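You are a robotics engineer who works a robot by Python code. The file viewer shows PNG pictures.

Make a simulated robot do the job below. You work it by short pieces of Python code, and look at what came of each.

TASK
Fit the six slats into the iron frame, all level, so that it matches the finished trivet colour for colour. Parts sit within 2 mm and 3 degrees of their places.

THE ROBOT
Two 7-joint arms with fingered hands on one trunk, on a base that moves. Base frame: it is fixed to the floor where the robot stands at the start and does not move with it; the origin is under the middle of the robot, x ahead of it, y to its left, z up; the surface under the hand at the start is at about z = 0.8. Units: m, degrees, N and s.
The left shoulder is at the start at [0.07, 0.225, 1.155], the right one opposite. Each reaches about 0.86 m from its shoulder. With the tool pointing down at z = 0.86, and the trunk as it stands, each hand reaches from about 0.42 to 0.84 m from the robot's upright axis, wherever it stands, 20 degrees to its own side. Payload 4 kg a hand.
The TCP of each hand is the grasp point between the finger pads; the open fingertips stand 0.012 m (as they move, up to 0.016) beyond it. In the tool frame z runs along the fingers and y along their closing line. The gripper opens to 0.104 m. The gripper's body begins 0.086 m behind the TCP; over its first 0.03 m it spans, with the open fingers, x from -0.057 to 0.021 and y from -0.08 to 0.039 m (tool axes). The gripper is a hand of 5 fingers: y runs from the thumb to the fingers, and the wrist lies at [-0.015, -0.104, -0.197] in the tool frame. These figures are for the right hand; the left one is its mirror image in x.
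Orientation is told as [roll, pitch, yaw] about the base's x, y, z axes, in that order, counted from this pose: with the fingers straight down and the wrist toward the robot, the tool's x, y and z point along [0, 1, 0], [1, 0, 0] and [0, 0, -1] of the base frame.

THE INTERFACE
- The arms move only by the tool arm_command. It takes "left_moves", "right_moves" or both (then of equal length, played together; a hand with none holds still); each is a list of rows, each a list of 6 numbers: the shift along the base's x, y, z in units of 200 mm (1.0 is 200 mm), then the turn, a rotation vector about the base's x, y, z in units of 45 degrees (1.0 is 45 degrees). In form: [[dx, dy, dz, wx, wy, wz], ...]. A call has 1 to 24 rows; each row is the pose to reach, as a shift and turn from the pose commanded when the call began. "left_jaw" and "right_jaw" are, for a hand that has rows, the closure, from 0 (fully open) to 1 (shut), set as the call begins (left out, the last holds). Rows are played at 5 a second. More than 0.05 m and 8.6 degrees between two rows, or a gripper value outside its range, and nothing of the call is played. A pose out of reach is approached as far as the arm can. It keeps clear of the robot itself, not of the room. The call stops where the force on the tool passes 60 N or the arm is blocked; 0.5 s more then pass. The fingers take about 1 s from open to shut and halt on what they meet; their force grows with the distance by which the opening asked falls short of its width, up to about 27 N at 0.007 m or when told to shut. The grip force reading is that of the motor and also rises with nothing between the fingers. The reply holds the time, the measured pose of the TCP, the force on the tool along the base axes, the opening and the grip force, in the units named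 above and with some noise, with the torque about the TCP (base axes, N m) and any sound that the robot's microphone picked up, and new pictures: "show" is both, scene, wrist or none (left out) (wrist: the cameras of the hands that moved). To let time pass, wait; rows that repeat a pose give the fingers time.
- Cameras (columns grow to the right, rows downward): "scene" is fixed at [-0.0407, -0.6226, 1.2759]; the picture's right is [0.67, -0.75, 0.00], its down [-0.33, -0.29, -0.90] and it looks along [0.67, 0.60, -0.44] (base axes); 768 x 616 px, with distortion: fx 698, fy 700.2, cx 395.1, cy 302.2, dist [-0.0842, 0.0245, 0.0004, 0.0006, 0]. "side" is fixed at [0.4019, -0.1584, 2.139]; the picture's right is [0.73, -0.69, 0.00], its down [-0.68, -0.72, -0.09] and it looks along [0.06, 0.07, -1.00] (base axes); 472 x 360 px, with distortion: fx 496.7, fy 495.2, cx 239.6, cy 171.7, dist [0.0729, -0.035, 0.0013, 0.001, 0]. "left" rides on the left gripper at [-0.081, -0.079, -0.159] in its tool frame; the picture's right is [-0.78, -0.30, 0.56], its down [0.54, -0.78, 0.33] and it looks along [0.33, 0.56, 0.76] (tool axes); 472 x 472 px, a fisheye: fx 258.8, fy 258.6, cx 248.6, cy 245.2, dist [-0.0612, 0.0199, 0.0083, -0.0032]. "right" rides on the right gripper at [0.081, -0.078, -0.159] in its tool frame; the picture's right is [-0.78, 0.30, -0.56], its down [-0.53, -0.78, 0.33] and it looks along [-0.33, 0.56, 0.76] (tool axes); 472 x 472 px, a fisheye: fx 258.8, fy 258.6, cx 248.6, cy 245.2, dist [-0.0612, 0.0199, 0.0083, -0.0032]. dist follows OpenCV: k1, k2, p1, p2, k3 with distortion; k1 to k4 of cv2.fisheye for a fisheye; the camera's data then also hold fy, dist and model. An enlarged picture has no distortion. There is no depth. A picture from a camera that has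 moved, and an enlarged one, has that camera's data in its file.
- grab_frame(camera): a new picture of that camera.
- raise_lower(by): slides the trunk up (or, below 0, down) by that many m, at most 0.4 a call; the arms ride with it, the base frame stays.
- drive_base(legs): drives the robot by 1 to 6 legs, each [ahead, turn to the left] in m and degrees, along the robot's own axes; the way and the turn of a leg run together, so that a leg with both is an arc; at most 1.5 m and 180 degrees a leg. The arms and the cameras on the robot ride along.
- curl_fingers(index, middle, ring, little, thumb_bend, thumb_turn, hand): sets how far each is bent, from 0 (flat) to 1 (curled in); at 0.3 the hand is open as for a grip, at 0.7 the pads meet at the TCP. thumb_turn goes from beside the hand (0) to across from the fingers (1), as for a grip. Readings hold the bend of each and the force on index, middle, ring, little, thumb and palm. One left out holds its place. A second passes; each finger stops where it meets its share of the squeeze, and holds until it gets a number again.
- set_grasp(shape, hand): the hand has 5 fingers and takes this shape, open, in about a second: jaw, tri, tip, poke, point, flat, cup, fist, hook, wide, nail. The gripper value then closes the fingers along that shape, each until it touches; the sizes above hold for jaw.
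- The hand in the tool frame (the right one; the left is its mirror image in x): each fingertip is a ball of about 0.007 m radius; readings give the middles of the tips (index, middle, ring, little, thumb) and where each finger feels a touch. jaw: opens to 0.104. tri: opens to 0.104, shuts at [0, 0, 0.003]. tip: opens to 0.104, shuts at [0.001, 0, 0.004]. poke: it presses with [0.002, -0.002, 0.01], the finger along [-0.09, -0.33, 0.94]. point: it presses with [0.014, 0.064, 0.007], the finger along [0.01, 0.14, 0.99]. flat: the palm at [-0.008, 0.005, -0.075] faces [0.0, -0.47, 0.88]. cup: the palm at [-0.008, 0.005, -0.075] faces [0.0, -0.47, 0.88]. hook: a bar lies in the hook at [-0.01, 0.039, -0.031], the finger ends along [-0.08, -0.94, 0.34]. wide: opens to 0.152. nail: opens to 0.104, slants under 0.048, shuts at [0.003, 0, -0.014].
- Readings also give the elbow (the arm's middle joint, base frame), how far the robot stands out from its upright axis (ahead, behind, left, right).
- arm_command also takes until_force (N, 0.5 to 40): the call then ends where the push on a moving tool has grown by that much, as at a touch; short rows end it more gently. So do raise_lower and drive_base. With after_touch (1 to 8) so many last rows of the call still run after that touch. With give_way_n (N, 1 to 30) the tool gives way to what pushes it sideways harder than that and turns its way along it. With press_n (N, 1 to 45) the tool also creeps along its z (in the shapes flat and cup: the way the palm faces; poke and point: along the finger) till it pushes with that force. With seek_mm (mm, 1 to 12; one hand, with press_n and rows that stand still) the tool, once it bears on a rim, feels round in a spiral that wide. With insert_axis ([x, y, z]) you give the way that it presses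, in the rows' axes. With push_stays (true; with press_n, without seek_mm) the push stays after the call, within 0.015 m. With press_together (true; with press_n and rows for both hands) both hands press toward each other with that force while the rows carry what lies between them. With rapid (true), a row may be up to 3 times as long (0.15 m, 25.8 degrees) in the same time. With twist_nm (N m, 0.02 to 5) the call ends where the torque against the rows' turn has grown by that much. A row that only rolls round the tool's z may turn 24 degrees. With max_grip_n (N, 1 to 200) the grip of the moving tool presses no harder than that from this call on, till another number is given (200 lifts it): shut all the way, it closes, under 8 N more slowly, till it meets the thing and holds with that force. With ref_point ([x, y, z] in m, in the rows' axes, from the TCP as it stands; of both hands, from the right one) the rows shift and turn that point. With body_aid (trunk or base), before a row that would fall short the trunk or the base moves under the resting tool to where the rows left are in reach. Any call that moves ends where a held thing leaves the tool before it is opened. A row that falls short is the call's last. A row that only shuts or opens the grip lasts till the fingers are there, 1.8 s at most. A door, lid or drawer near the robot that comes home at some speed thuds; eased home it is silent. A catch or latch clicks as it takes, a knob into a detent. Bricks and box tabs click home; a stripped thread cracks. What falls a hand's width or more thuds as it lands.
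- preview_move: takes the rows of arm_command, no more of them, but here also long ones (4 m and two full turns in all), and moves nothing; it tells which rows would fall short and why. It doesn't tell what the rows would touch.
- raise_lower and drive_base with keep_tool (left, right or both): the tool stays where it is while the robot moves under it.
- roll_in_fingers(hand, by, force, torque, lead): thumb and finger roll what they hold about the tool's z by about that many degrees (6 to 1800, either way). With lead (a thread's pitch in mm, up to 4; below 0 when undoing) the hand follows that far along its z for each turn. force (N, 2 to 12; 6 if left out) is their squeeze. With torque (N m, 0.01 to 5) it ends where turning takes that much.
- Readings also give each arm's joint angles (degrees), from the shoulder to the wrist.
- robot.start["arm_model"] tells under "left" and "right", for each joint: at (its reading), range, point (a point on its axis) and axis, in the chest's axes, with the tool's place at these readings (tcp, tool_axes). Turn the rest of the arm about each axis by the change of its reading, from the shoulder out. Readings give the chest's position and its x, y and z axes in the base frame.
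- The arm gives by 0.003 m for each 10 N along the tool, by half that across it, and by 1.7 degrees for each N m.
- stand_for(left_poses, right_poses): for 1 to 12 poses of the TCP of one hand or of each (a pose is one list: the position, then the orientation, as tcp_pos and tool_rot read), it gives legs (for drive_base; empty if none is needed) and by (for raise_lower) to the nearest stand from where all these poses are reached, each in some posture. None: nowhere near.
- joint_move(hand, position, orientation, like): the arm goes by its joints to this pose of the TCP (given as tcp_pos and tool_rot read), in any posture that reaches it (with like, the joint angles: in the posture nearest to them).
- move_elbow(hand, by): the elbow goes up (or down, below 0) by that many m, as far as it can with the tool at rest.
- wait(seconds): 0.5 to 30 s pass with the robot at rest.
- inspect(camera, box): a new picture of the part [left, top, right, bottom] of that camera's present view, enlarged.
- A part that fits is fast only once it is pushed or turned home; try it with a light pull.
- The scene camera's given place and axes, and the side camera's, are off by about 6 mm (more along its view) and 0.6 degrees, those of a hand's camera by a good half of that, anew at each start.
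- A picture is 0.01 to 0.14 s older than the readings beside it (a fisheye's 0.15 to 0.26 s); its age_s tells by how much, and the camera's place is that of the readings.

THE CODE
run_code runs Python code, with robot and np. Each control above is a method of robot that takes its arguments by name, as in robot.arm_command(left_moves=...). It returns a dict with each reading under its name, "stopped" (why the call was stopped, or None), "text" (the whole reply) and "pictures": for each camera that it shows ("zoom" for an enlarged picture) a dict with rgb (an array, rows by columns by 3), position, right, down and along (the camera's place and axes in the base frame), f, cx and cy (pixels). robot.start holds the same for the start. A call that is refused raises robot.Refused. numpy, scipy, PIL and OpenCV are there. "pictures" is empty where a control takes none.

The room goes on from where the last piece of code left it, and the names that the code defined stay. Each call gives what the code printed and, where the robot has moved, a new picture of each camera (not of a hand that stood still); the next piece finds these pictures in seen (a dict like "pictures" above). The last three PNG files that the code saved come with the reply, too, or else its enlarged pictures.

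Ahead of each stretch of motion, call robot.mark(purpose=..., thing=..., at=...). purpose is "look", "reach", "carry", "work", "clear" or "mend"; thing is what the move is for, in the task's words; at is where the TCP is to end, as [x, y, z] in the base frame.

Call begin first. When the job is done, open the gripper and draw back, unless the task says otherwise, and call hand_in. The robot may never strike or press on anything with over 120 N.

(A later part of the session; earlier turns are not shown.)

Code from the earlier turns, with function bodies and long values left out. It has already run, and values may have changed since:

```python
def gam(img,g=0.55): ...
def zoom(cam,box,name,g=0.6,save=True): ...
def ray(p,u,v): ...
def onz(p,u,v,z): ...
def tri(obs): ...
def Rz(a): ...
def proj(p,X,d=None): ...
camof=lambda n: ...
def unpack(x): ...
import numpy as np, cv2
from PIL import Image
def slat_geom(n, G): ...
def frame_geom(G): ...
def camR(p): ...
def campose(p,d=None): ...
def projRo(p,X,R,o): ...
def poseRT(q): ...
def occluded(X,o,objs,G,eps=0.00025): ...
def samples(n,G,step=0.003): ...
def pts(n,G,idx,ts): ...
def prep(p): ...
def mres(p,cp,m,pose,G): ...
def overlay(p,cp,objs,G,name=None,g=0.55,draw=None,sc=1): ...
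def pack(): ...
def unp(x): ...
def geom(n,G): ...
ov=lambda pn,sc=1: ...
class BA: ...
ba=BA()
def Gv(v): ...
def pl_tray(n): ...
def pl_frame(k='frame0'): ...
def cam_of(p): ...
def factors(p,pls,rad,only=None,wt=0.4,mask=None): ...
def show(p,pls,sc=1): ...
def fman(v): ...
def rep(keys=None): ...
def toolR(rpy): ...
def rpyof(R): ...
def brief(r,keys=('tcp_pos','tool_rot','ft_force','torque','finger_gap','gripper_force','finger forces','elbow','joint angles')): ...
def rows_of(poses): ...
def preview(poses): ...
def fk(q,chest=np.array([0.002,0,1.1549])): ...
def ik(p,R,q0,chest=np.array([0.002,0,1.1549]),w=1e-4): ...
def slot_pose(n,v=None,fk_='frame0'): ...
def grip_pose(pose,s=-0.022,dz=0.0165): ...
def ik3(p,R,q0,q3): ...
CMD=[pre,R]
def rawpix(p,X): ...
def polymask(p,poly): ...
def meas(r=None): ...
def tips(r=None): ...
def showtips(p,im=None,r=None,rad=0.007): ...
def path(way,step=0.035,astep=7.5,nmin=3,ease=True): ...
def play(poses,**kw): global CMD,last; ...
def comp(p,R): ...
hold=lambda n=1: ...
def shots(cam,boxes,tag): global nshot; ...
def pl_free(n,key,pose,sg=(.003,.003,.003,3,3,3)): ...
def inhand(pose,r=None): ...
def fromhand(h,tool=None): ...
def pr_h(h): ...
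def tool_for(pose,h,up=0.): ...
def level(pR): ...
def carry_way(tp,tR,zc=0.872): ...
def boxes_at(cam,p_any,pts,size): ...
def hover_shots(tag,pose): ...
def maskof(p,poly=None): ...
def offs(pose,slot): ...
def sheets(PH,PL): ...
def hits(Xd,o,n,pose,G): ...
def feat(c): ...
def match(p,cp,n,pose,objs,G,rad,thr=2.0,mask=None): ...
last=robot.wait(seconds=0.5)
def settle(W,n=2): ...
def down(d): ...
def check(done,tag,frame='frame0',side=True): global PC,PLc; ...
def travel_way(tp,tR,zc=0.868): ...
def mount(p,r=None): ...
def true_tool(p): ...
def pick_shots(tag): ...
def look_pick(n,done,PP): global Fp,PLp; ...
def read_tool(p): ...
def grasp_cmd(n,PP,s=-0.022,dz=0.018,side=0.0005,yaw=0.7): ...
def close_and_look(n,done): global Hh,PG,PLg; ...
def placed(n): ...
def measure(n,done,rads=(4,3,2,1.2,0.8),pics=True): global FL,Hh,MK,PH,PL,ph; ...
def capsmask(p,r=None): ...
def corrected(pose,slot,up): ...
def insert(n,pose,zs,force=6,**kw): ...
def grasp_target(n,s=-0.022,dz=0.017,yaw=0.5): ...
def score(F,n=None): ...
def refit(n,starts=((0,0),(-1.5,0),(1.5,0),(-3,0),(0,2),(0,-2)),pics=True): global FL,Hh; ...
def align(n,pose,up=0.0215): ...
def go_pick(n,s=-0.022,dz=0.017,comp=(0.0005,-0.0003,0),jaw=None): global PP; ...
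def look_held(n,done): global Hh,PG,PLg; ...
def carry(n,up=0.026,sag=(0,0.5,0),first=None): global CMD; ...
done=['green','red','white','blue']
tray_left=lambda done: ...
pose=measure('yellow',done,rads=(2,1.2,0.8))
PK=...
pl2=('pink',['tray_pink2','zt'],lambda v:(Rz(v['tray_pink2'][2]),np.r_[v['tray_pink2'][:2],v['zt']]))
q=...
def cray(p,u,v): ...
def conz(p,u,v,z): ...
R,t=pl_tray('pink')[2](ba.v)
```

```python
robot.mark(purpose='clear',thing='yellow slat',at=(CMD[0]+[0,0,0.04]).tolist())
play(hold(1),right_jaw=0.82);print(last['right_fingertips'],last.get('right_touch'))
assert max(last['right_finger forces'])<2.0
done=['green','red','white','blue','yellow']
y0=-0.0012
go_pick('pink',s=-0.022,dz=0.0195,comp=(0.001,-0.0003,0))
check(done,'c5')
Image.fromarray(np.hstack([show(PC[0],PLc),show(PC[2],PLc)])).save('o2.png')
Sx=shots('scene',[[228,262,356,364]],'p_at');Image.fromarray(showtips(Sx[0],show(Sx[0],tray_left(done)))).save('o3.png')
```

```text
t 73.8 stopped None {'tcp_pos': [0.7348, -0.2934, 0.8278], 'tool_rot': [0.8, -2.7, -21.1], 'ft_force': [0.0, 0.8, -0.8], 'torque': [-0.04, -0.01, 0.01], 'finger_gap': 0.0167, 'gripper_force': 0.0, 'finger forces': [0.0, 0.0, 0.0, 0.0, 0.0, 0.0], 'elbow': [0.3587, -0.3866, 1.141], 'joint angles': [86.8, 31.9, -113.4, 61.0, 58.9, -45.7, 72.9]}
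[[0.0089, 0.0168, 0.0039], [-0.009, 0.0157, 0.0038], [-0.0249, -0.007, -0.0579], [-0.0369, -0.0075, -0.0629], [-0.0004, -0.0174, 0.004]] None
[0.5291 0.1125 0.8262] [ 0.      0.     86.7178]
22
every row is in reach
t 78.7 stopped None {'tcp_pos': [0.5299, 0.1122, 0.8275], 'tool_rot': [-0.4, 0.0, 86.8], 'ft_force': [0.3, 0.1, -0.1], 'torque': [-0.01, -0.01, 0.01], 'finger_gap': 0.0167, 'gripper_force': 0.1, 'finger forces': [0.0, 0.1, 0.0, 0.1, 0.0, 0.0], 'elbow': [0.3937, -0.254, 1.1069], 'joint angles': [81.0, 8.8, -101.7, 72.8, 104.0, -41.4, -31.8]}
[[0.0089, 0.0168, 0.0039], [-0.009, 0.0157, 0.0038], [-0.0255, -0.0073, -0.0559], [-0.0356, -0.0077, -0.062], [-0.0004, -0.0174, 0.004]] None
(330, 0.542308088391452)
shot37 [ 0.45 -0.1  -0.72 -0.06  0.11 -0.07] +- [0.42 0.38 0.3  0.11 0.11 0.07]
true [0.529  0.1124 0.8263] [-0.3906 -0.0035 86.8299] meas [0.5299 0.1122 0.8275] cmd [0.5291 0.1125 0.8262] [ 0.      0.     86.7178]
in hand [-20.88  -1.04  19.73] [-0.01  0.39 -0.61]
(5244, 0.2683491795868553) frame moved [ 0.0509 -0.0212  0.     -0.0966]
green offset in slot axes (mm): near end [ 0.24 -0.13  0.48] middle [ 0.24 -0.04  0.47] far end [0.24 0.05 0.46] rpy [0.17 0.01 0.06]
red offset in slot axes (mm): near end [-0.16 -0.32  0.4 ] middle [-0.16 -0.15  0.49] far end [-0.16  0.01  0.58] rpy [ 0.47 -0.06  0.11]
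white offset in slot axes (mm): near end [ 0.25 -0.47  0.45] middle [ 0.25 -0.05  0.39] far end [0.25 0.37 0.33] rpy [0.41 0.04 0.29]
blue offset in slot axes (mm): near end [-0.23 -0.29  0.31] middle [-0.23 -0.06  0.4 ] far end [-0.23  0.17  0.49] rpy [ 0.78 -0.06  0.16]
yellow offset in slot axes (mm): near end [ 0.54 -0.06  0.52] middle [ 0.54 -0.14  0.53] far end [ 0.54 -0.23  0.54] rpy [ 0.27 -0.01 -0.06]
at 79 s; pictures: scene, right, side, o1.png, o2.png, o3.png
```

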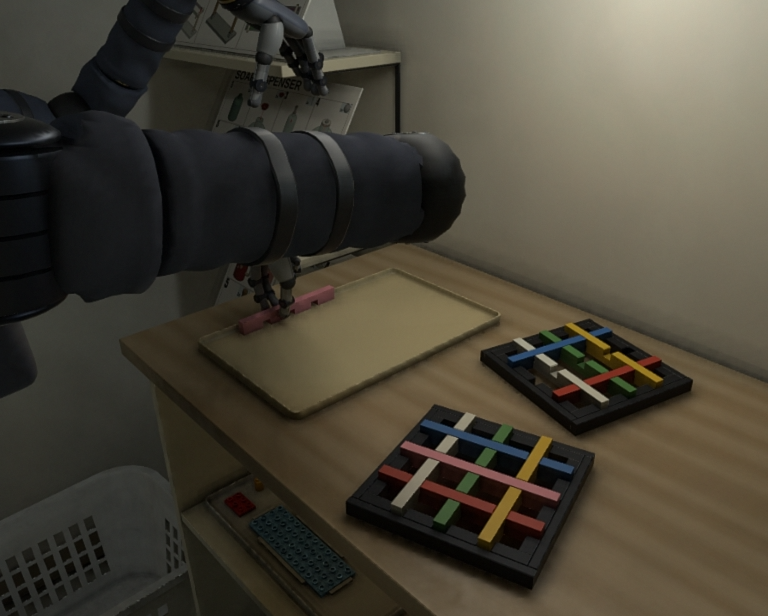

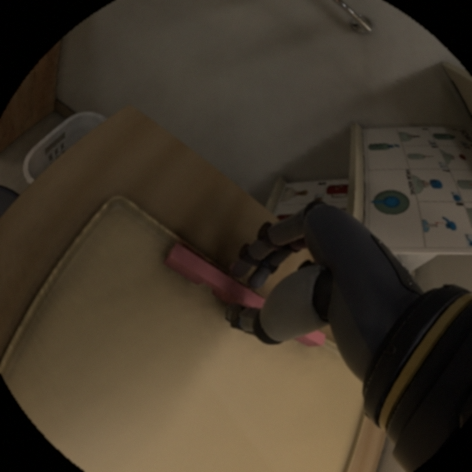

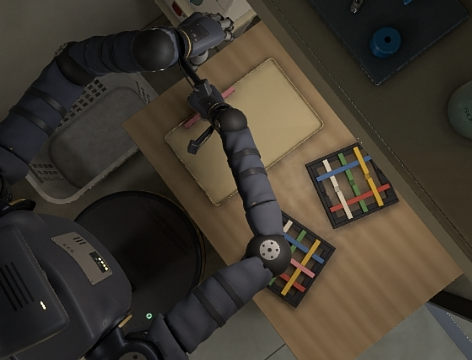

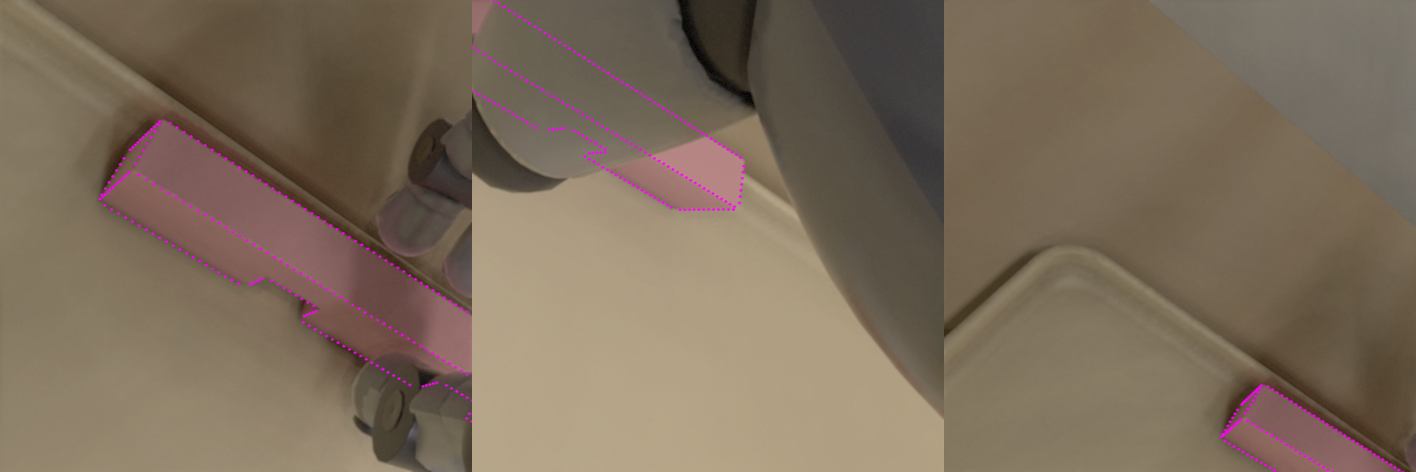

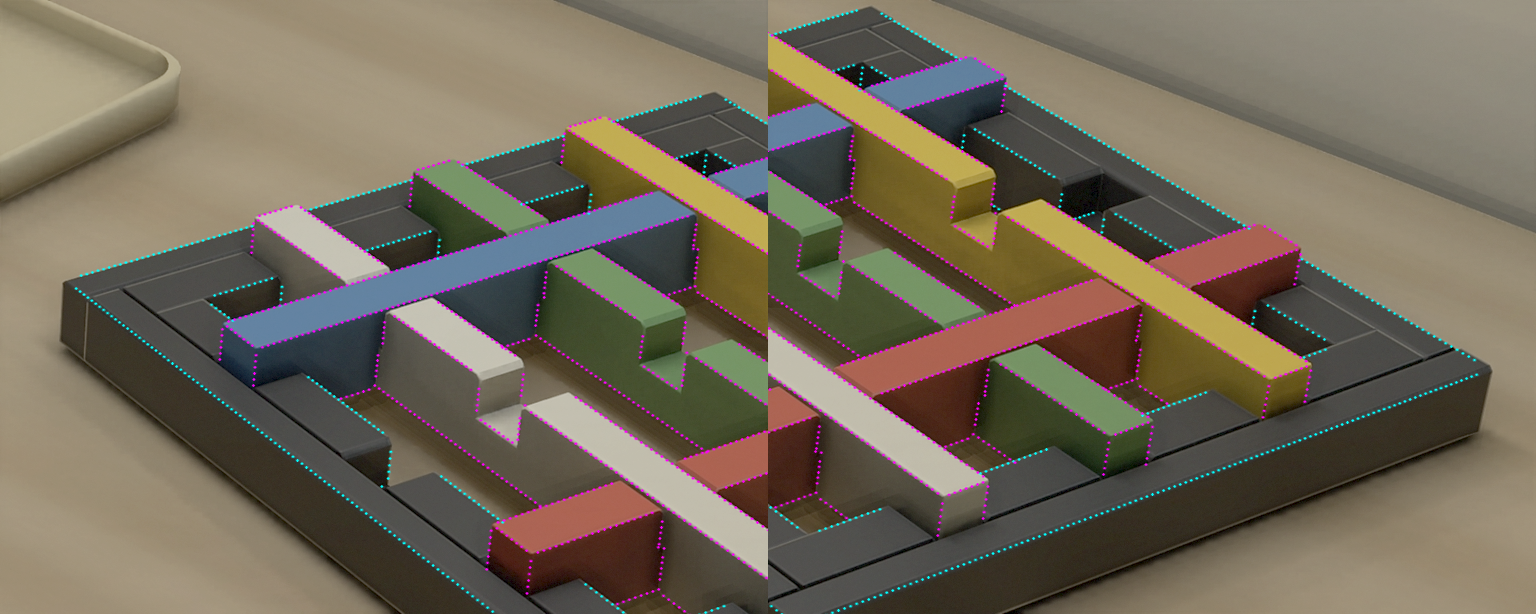

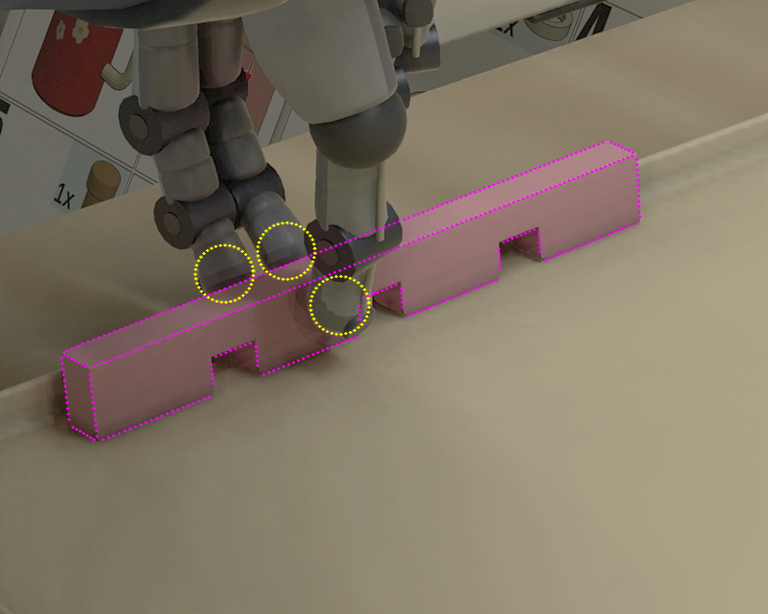

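```python
play(hold(1),right_jaw=1.0,max_grip_n=12);print(last['right_fingertips'],last.get('right_touch'))
look_held('pink',done)
```

```text
t 79.6 stopped None {'tcp_pos': [0.5298, 0.1125, 0.8279], 'tool_rot': [-0.4, 0.1, 86.9], 'ft_force': [0.4, 0.3, -0.5], 'torque': [-0.01, 0.0, -0.01], 'finger_gap': 0.0102, 'gripper_force': 11.7, 'finger forces': [3.1, 2.6, 0.0, 0.0, 5.7, 0.1], 'elbow': [0.3937, -0.254, 1.1069], 'joint angles': [81.1, 8.8, -101.7, 72.8, 103.9, -41.4, -31.8]}
[[0.0086, 0.0113, 0.0046], [-0.0083, 0.011, 0.0035], [-0.0251, -0.0078, -0.0565], [-0.0353, -0.0082, -0.0637], [0.0, -0.0123, 0.0032]] [[0.0088, 0.0057, 0.0039], [-0.0079, 0.0057, 0.0034], None, None, [0.0, -0.0058, 0.0037]]
(950, 0.4116940403444358)
pink_g38 [-0.     -0.0006  0.0002  0.21    0.0555  0.0612] +- [0.0001 0.0002 0.0001 0.3704 0.0689 0.0759]
shot38 [ 0.68 -0.09 -0.17 -0.1   0.13  0.09] +- [0.43 0.39 0.34 0.11 0.11 0.09]
in hand [-20.55  -2.11  19.5 ] [ 0.18  0.41 -0.43]
true [0.5294 0.1128 0.8263] [-0.3545 -0.0304 86.7108] cmd [0.5291 0.1125 0.8262] [ 0.      0.     86.7178]
at 80 s; pictures: scene, right, side, o1.png, o2.png
```

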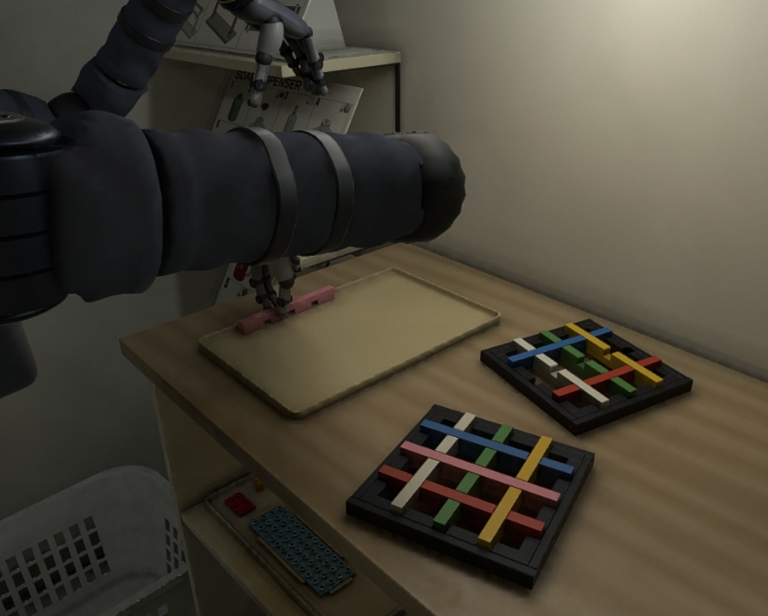

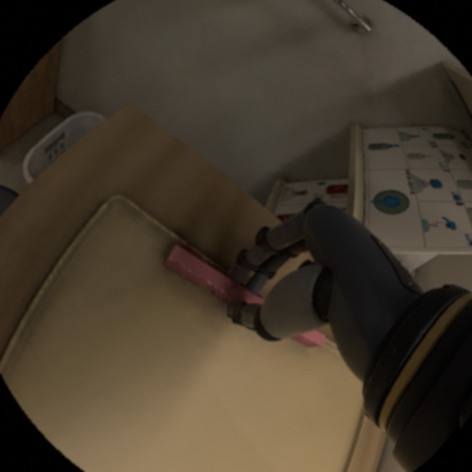

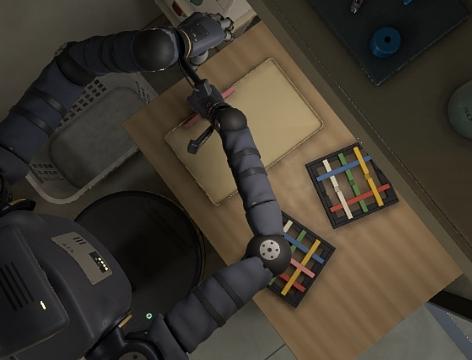

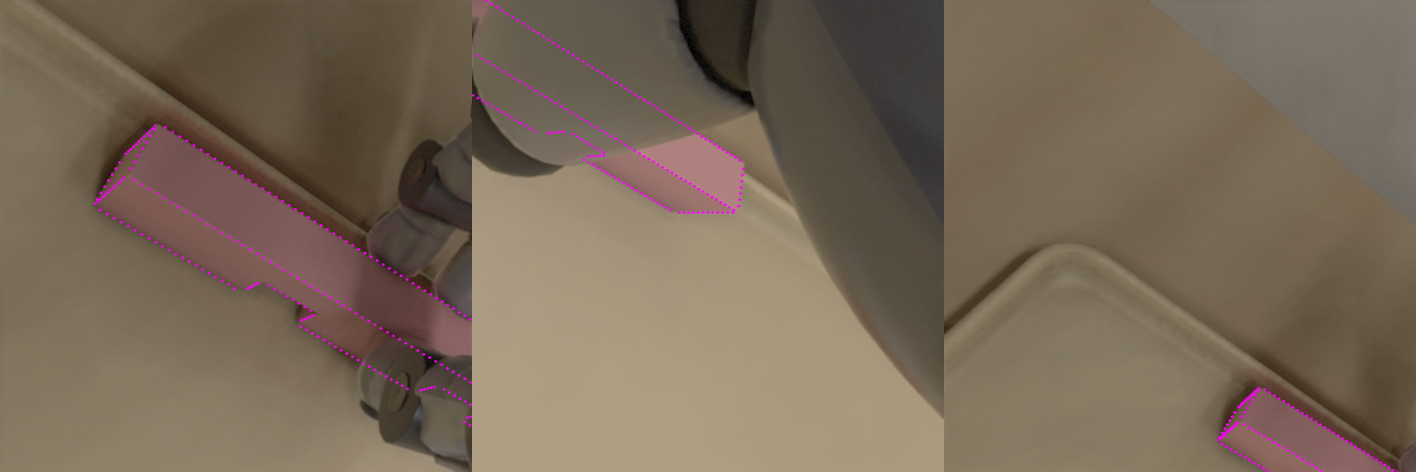

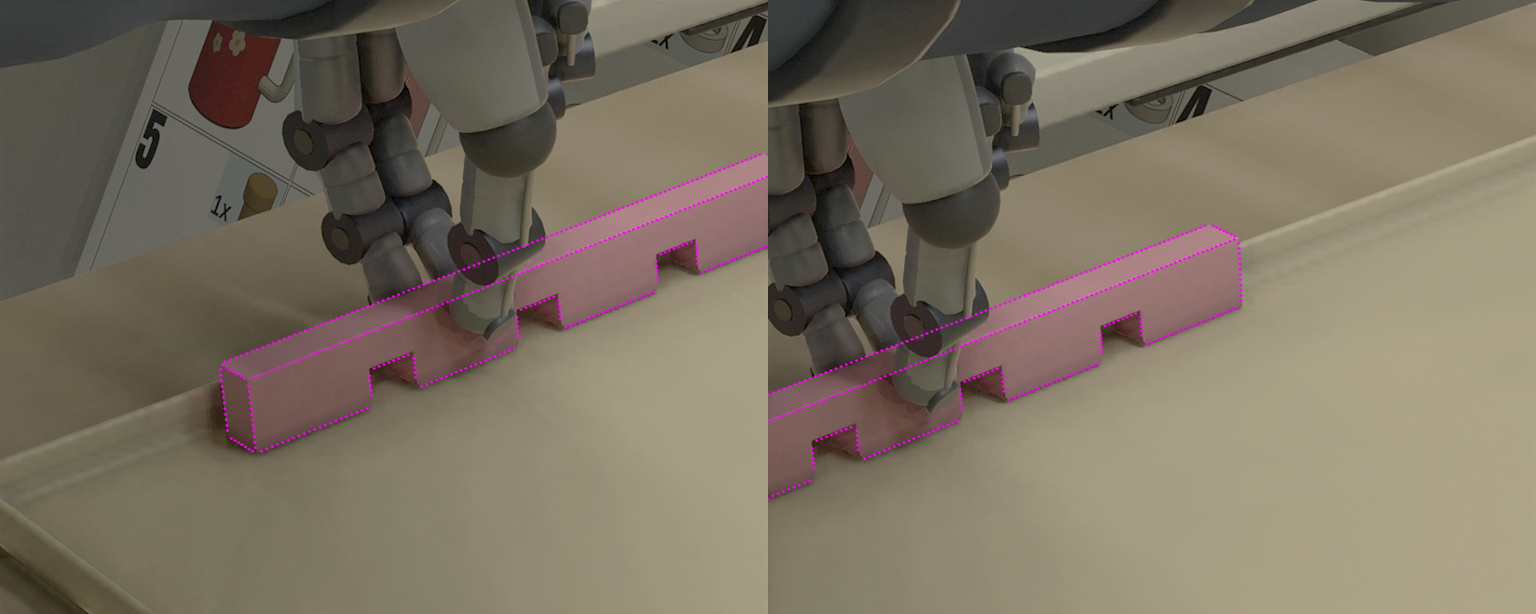

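```python
Hh=carry('pink',up=0.027,first=[np.array([0,-0.0005,0.004])])
pose=measure('pink',done,rads=(6,4,3,2,1.2,0.8),pics=False)
pose=refit('pink',starts=((0,0),(-1.5,0),(1.5,0),(0,2),(0,-2)))
```

```text
[ 0.667  -0.2892  0.8556] [-0.9083  0.1837 70.0423]
21
every row is in reach
t 84.0 stopped None {'tcp_pos': [0.6655, -0.2888, 0.8571], 'tool_rot': [-1.2, 0.1, 70.0], 'ft_force': [0.0, -0.2, -0.9], 'torque': [-0.01, 0.05, 0.03], 'finger_gap': 0.0087, 'gripper_force': 11.7, 'finger forces': [5.4, 4.6, 0.0, 0.1, 10.2, 0.1], 'elbow': [0.3355, -0.4184, 1.1105], 'joint angles': [78.7, 38.7, -88.5, 47.1, 122.6, -64.1, -73.2]}
[[0.0088, 0.0106, 0.0038], [-0.0096, 0.0103, 0.0046], [-0.025, -0.0036, -0.0661], [-0.0372, -0.005, -0.0711], [-0.0015, -0.0117, 0.0026]] [[0.0084, 0.006, 0.0023], [-0.0091, 0.0061, 0.0036], None, None, [-0.0016, -0.0056, 0.003]] []
(1175, 0.46579007736985123)
h39 [-0.0002  0.0021  0.0016 -2.2019 -0.2244  2.3639] +- [0.0001 0.0001 0.0001 0.307  0.0608 0.0518]
shot39 [ 0.72 -0.65 -0.89  0.17 -0.04 -0.25] +- [0.34 0.24 0.14 0.06 0.08 0.04]
offset in slot axes (mm): near end [-1.41 -1.72 26.98] middle [-1.48  1.57 27.67] far end [-1.55  4.86 28.36] rpy [-2.14 -0.47  2.26]
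in hand [-20.74  -0.88  19.3 ] [-2.01  0.78  1.64]
true [ 0.6654 -0.2883  0.856 ] [-1.2555  0.0879 70.2333] cmd [ 0.667  -0.2892  0.8556] [-0.9083  0.1837 70.0423]
  start 0 0 416 [-2.17 -0.23  2.37]
  start -1.5 0 415 [-2.17 -0.23  2.37]
  start 1.5 0 416 [-2.17 -0.23  2.37]
  start 0 2 415 [-2.17 -0.23  2.37]
  start 0 -2 415 [-2.17 -0.23  2.37]
(1175, 0.46257053580869795)
h39 [-0.0002  0.0021  0.0016 -2.2075 -0.2233  2.3661] +- [0.0001 0.0001 0.0001 0.3091 0.061  0.0523]
shot39 [ 0.74 -0.64 -0.9   0.17 -0.05 -0.26] +- [0.34 0.24 0.13 0.06 0.08 0.04]
offset in slot axes (mm): near end [-1.42 -1.73 26.98] middle [-1.48  1.56 27.67] far end [-1.55  4.86 28.36] rpy [-2.14 -0.47  2.26]
in hand [-20.74  -0.88  19.31] [-2.01  0.78  1.62]
at 84 s; pictures: scene, right, side, o1.png, o2.png, o3.png
```

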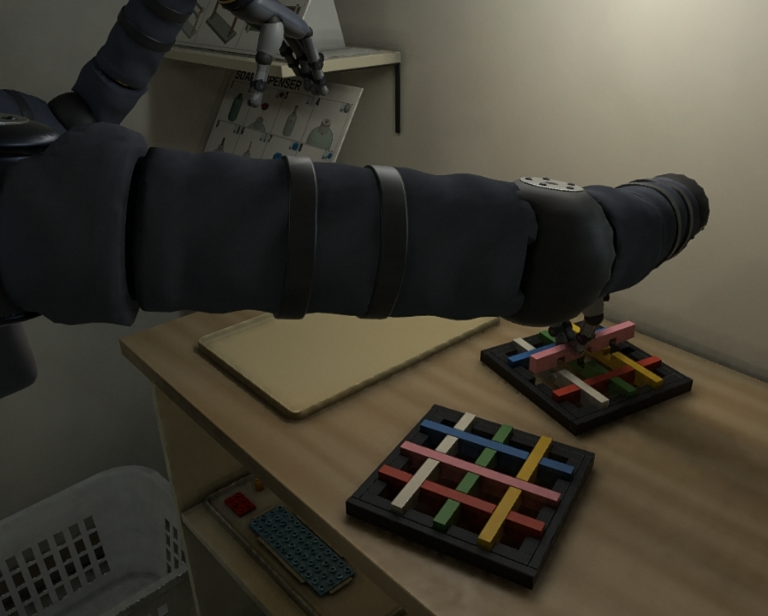

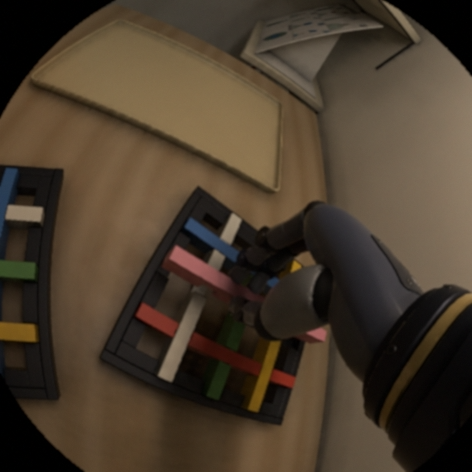

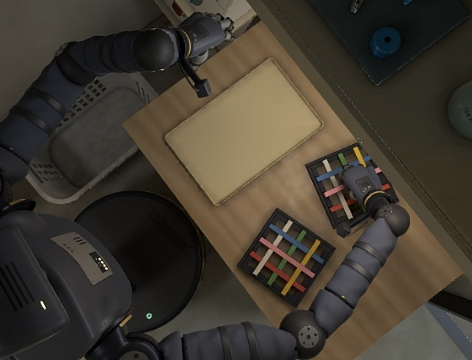

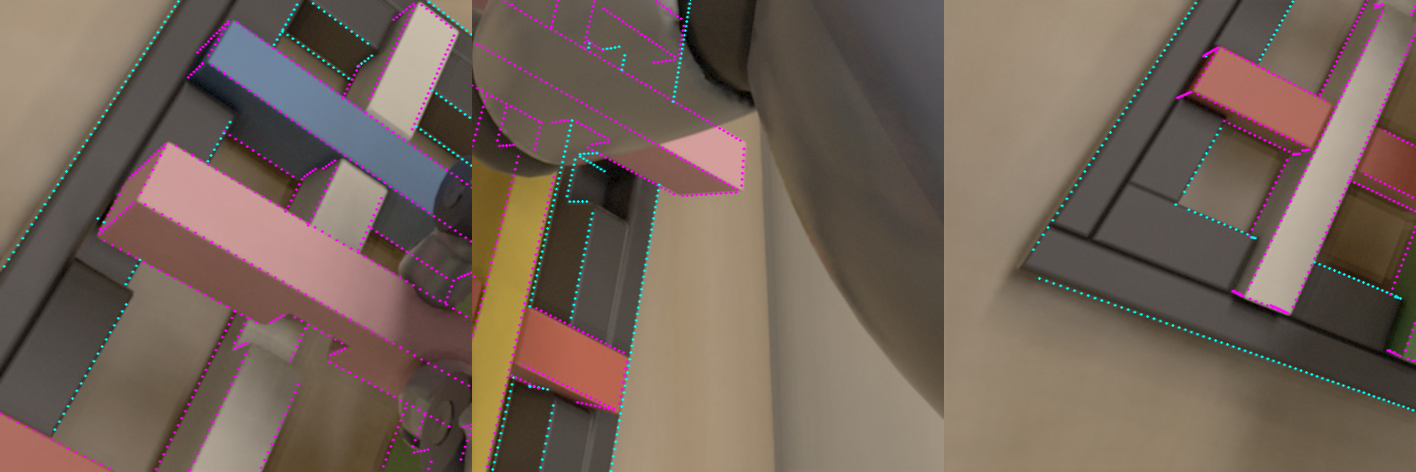

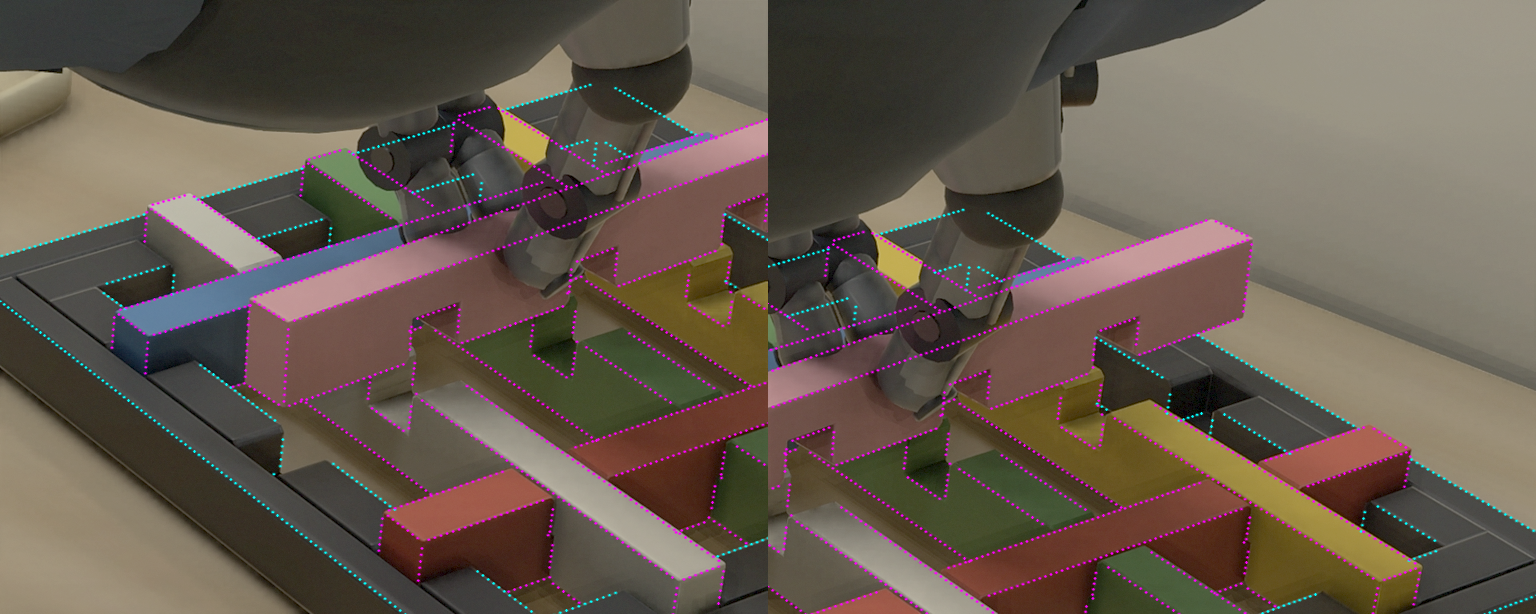

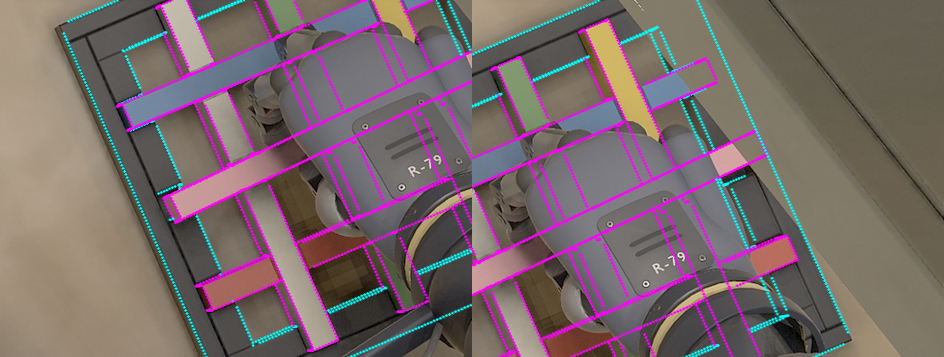

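```python
align('pink',pose,up=0.022)
pose=measure('pink',done,rads=(3,2,1.2,0.8))
```

```text
[ 0.6681 -0.2911  0.8502] [-0.3684 -1.942  67.782 ]
t 85.1 stopped None {'tcp_pos': [0.6667, -0.292, 0.8505], 'tool_rot': [-0.6, -2.2, 68.1], 'ft_force': [0.6, 0.7, -0.2], 'torque': [-0.01, 0.0, -0.01], 'finger_gap': 0.0087, 'gripper_force': 12.2, 'finger forces': [5.4, 4.7, 0.0, 0.0, 10.3, 0.1], 'elbow': [0.3313, -0.4177, 1.1043], 'joint angles': [77.1, 39.3, -86.9, 46.5, 124.2, -63.0, -73.8]}
[[0.0088, 0.0106, 0.0038], [-0.0096, 0.0103, 0.0046], [-0.025, -0.0036, -0.0661], [-0.0372, -0.005, -0.0711], [-0.0015, -0.0117, 0.0026]]
(1081, 0.36939303526554457)
h40 [ 0.0004  0.0012  0.0002 -0.0442 -0.0053  0.1676] +- [0.0001 0.0001 0.0001 0.307  0.0625 0.0506]
shot40 [ 0.51 -0.36  0.71  0.09  0.05  0.01] +- [0.34 0.24 0.13 0.06 0.08 0.04]
offset in slot axes (mm): near end [-0.24 -0.52 21.5 ] middle [-0.24 -0.12 21.47] far end [-0.24  0.27 21.45] rpy [0.06 0.02 0.27]
in hand [-20.68  -0.87  19.19] [-2.16  0.79  1.76]
true [ 0.6663 -0.2904  0.8499] [-0.7082 -2.2438 68.1175] cmd [ 0.6681 -0.2911  0.8502] [-0.3684 -1.942  67.782 ]
at 85 s; pictures: scene, right, side, o1.png, o2.png, o3.png
```

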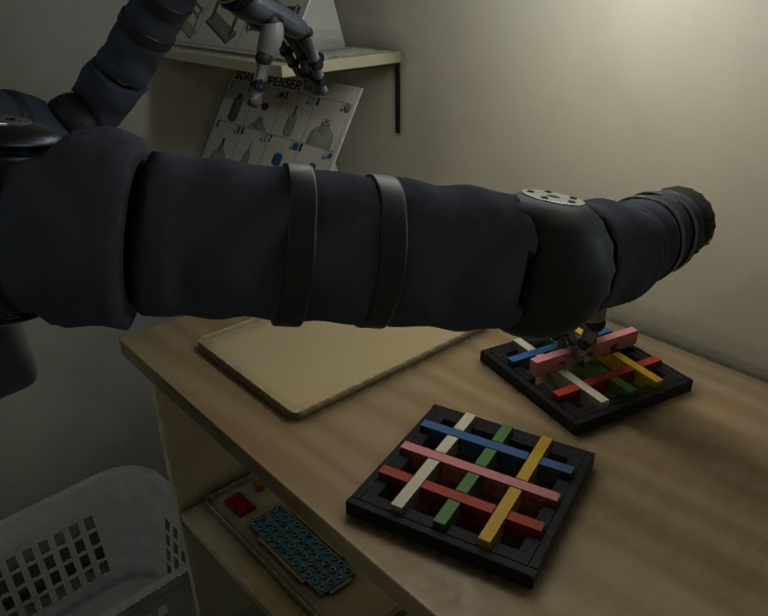

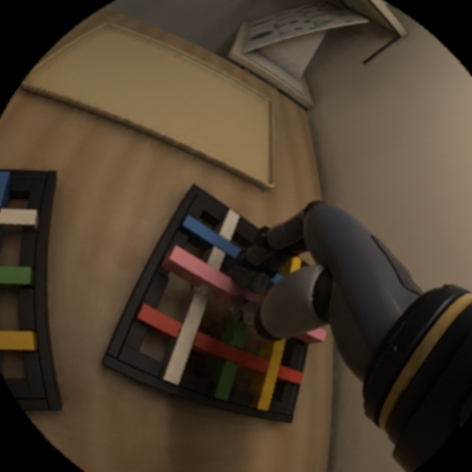

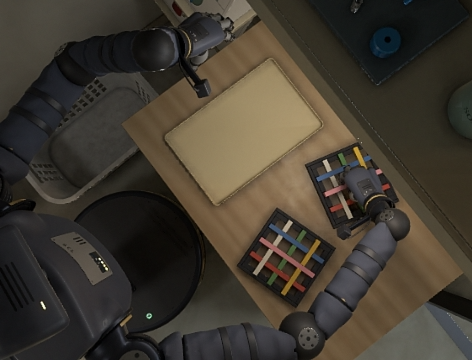

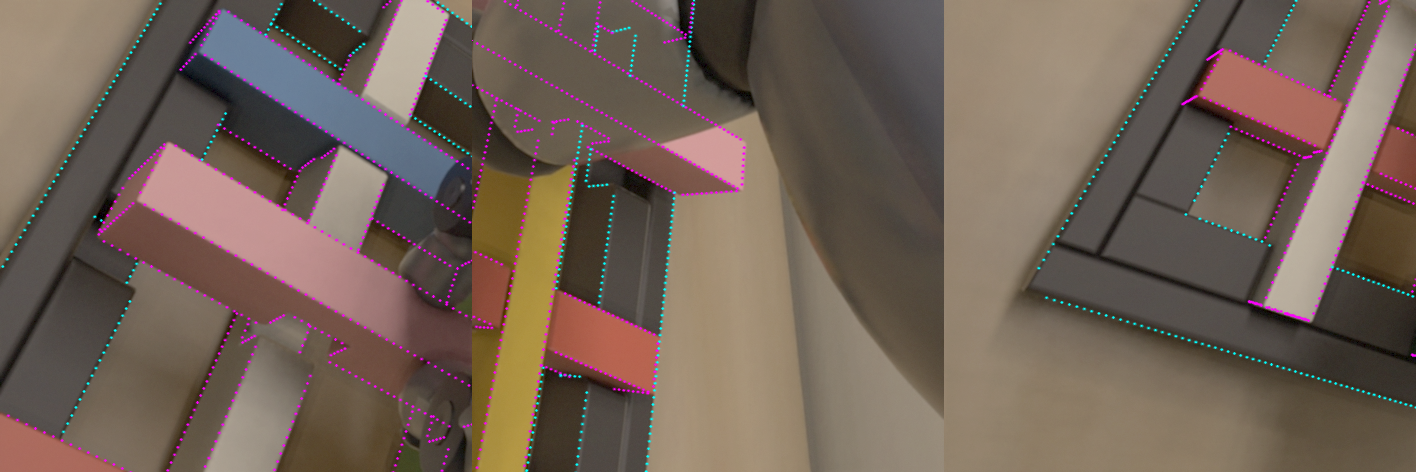

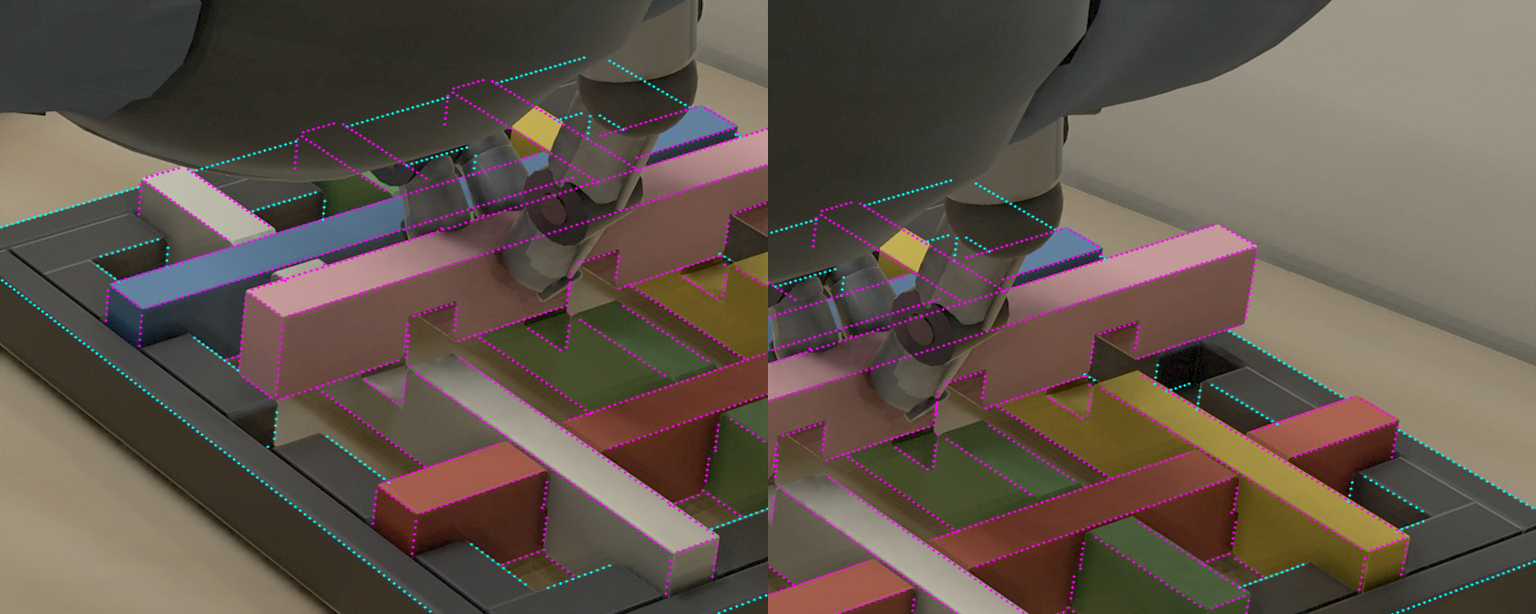

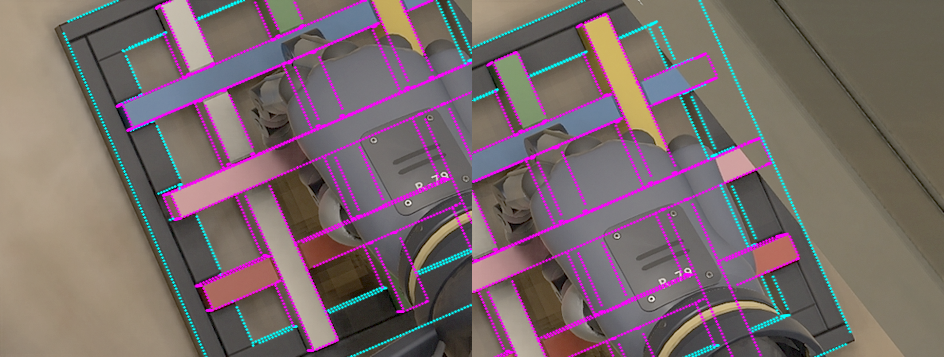

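```python
pose_=(pose[0],pose[1]+slot_pose('pink')[0][:,0]*0.0002)
insert('pink',pose_,[0.0195,0.016,0.013,0.010,0.007,0.004,0.0015,0.0002,0.0002],force=5)
pose=measure('pink',done,rads=(2,1.2,0.8))
```

```text
t 87.1 stopped None {'tcp_pos': [0.6669, -0.2918, 0.8313], 'tool_rot': [-0.6, -2.2, 67.6], 'ft_force': [-1.7, -0.1, 0.4], 'torque': [0.01, 0.03, 0.01], 'finger_gap': 0.0086, 'gripper_force': 11.8, 'finger forces': [5.4, 5.4, 0.0, 0.0, 10.5, 0.0], 'elbow': [0.334, -0.4134, 1.0941], 'joint angles': [75.9, 38.2, -88.8, 44.5, 126.4, -61.2, -75.9]}
[[0.0088, 0.0106, 0.0038], [-0.0096, 0.0103, 0.0046], [-0.025, -0.0036, -0.0661], [-0.0372, -0.005, -0.0711], [-0.0015, -0.0117, 0.0026]] [[0.0088, 0.0046, 0.0039], [-0.0098, 0.0064, 0.0041], None, None, [-0.0005, -0.0058, 0.0026]] []
(904, 0.418150668585957)
h41 [-0.0001 -0.0002  0.001  -0.1615 -0.2978  0.2357] +- [0.0001 0.0001 0.0001 0.4042 0.0798 0.0656]
shot41 [ 0.18 -0.18 -1.59  0.06  0.1  -0.11] +- [0.34 0.27 0.14 0.07 0.08 0.04]
offset in slot axes (mm): near end [0.39 0.53 0.85] middle [0.39 0.56 1.1 ] far end [0.39 0.58 1.34] rpy [-0.13 -0.17  0.02]
in hand [-20.88  -0.74  19.87] [-2.37  0.63  1.92]
true [ 0.6669 -0.29    0.8302] [-0.72   -2.2742 67.7139] cmd [ 0.6682 -0.2909  0.8289] [-0.3875 -1.8798 67.5123]
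at 87 s; pictures: scene, right, side, o1.png, o2.png, o3.png
```

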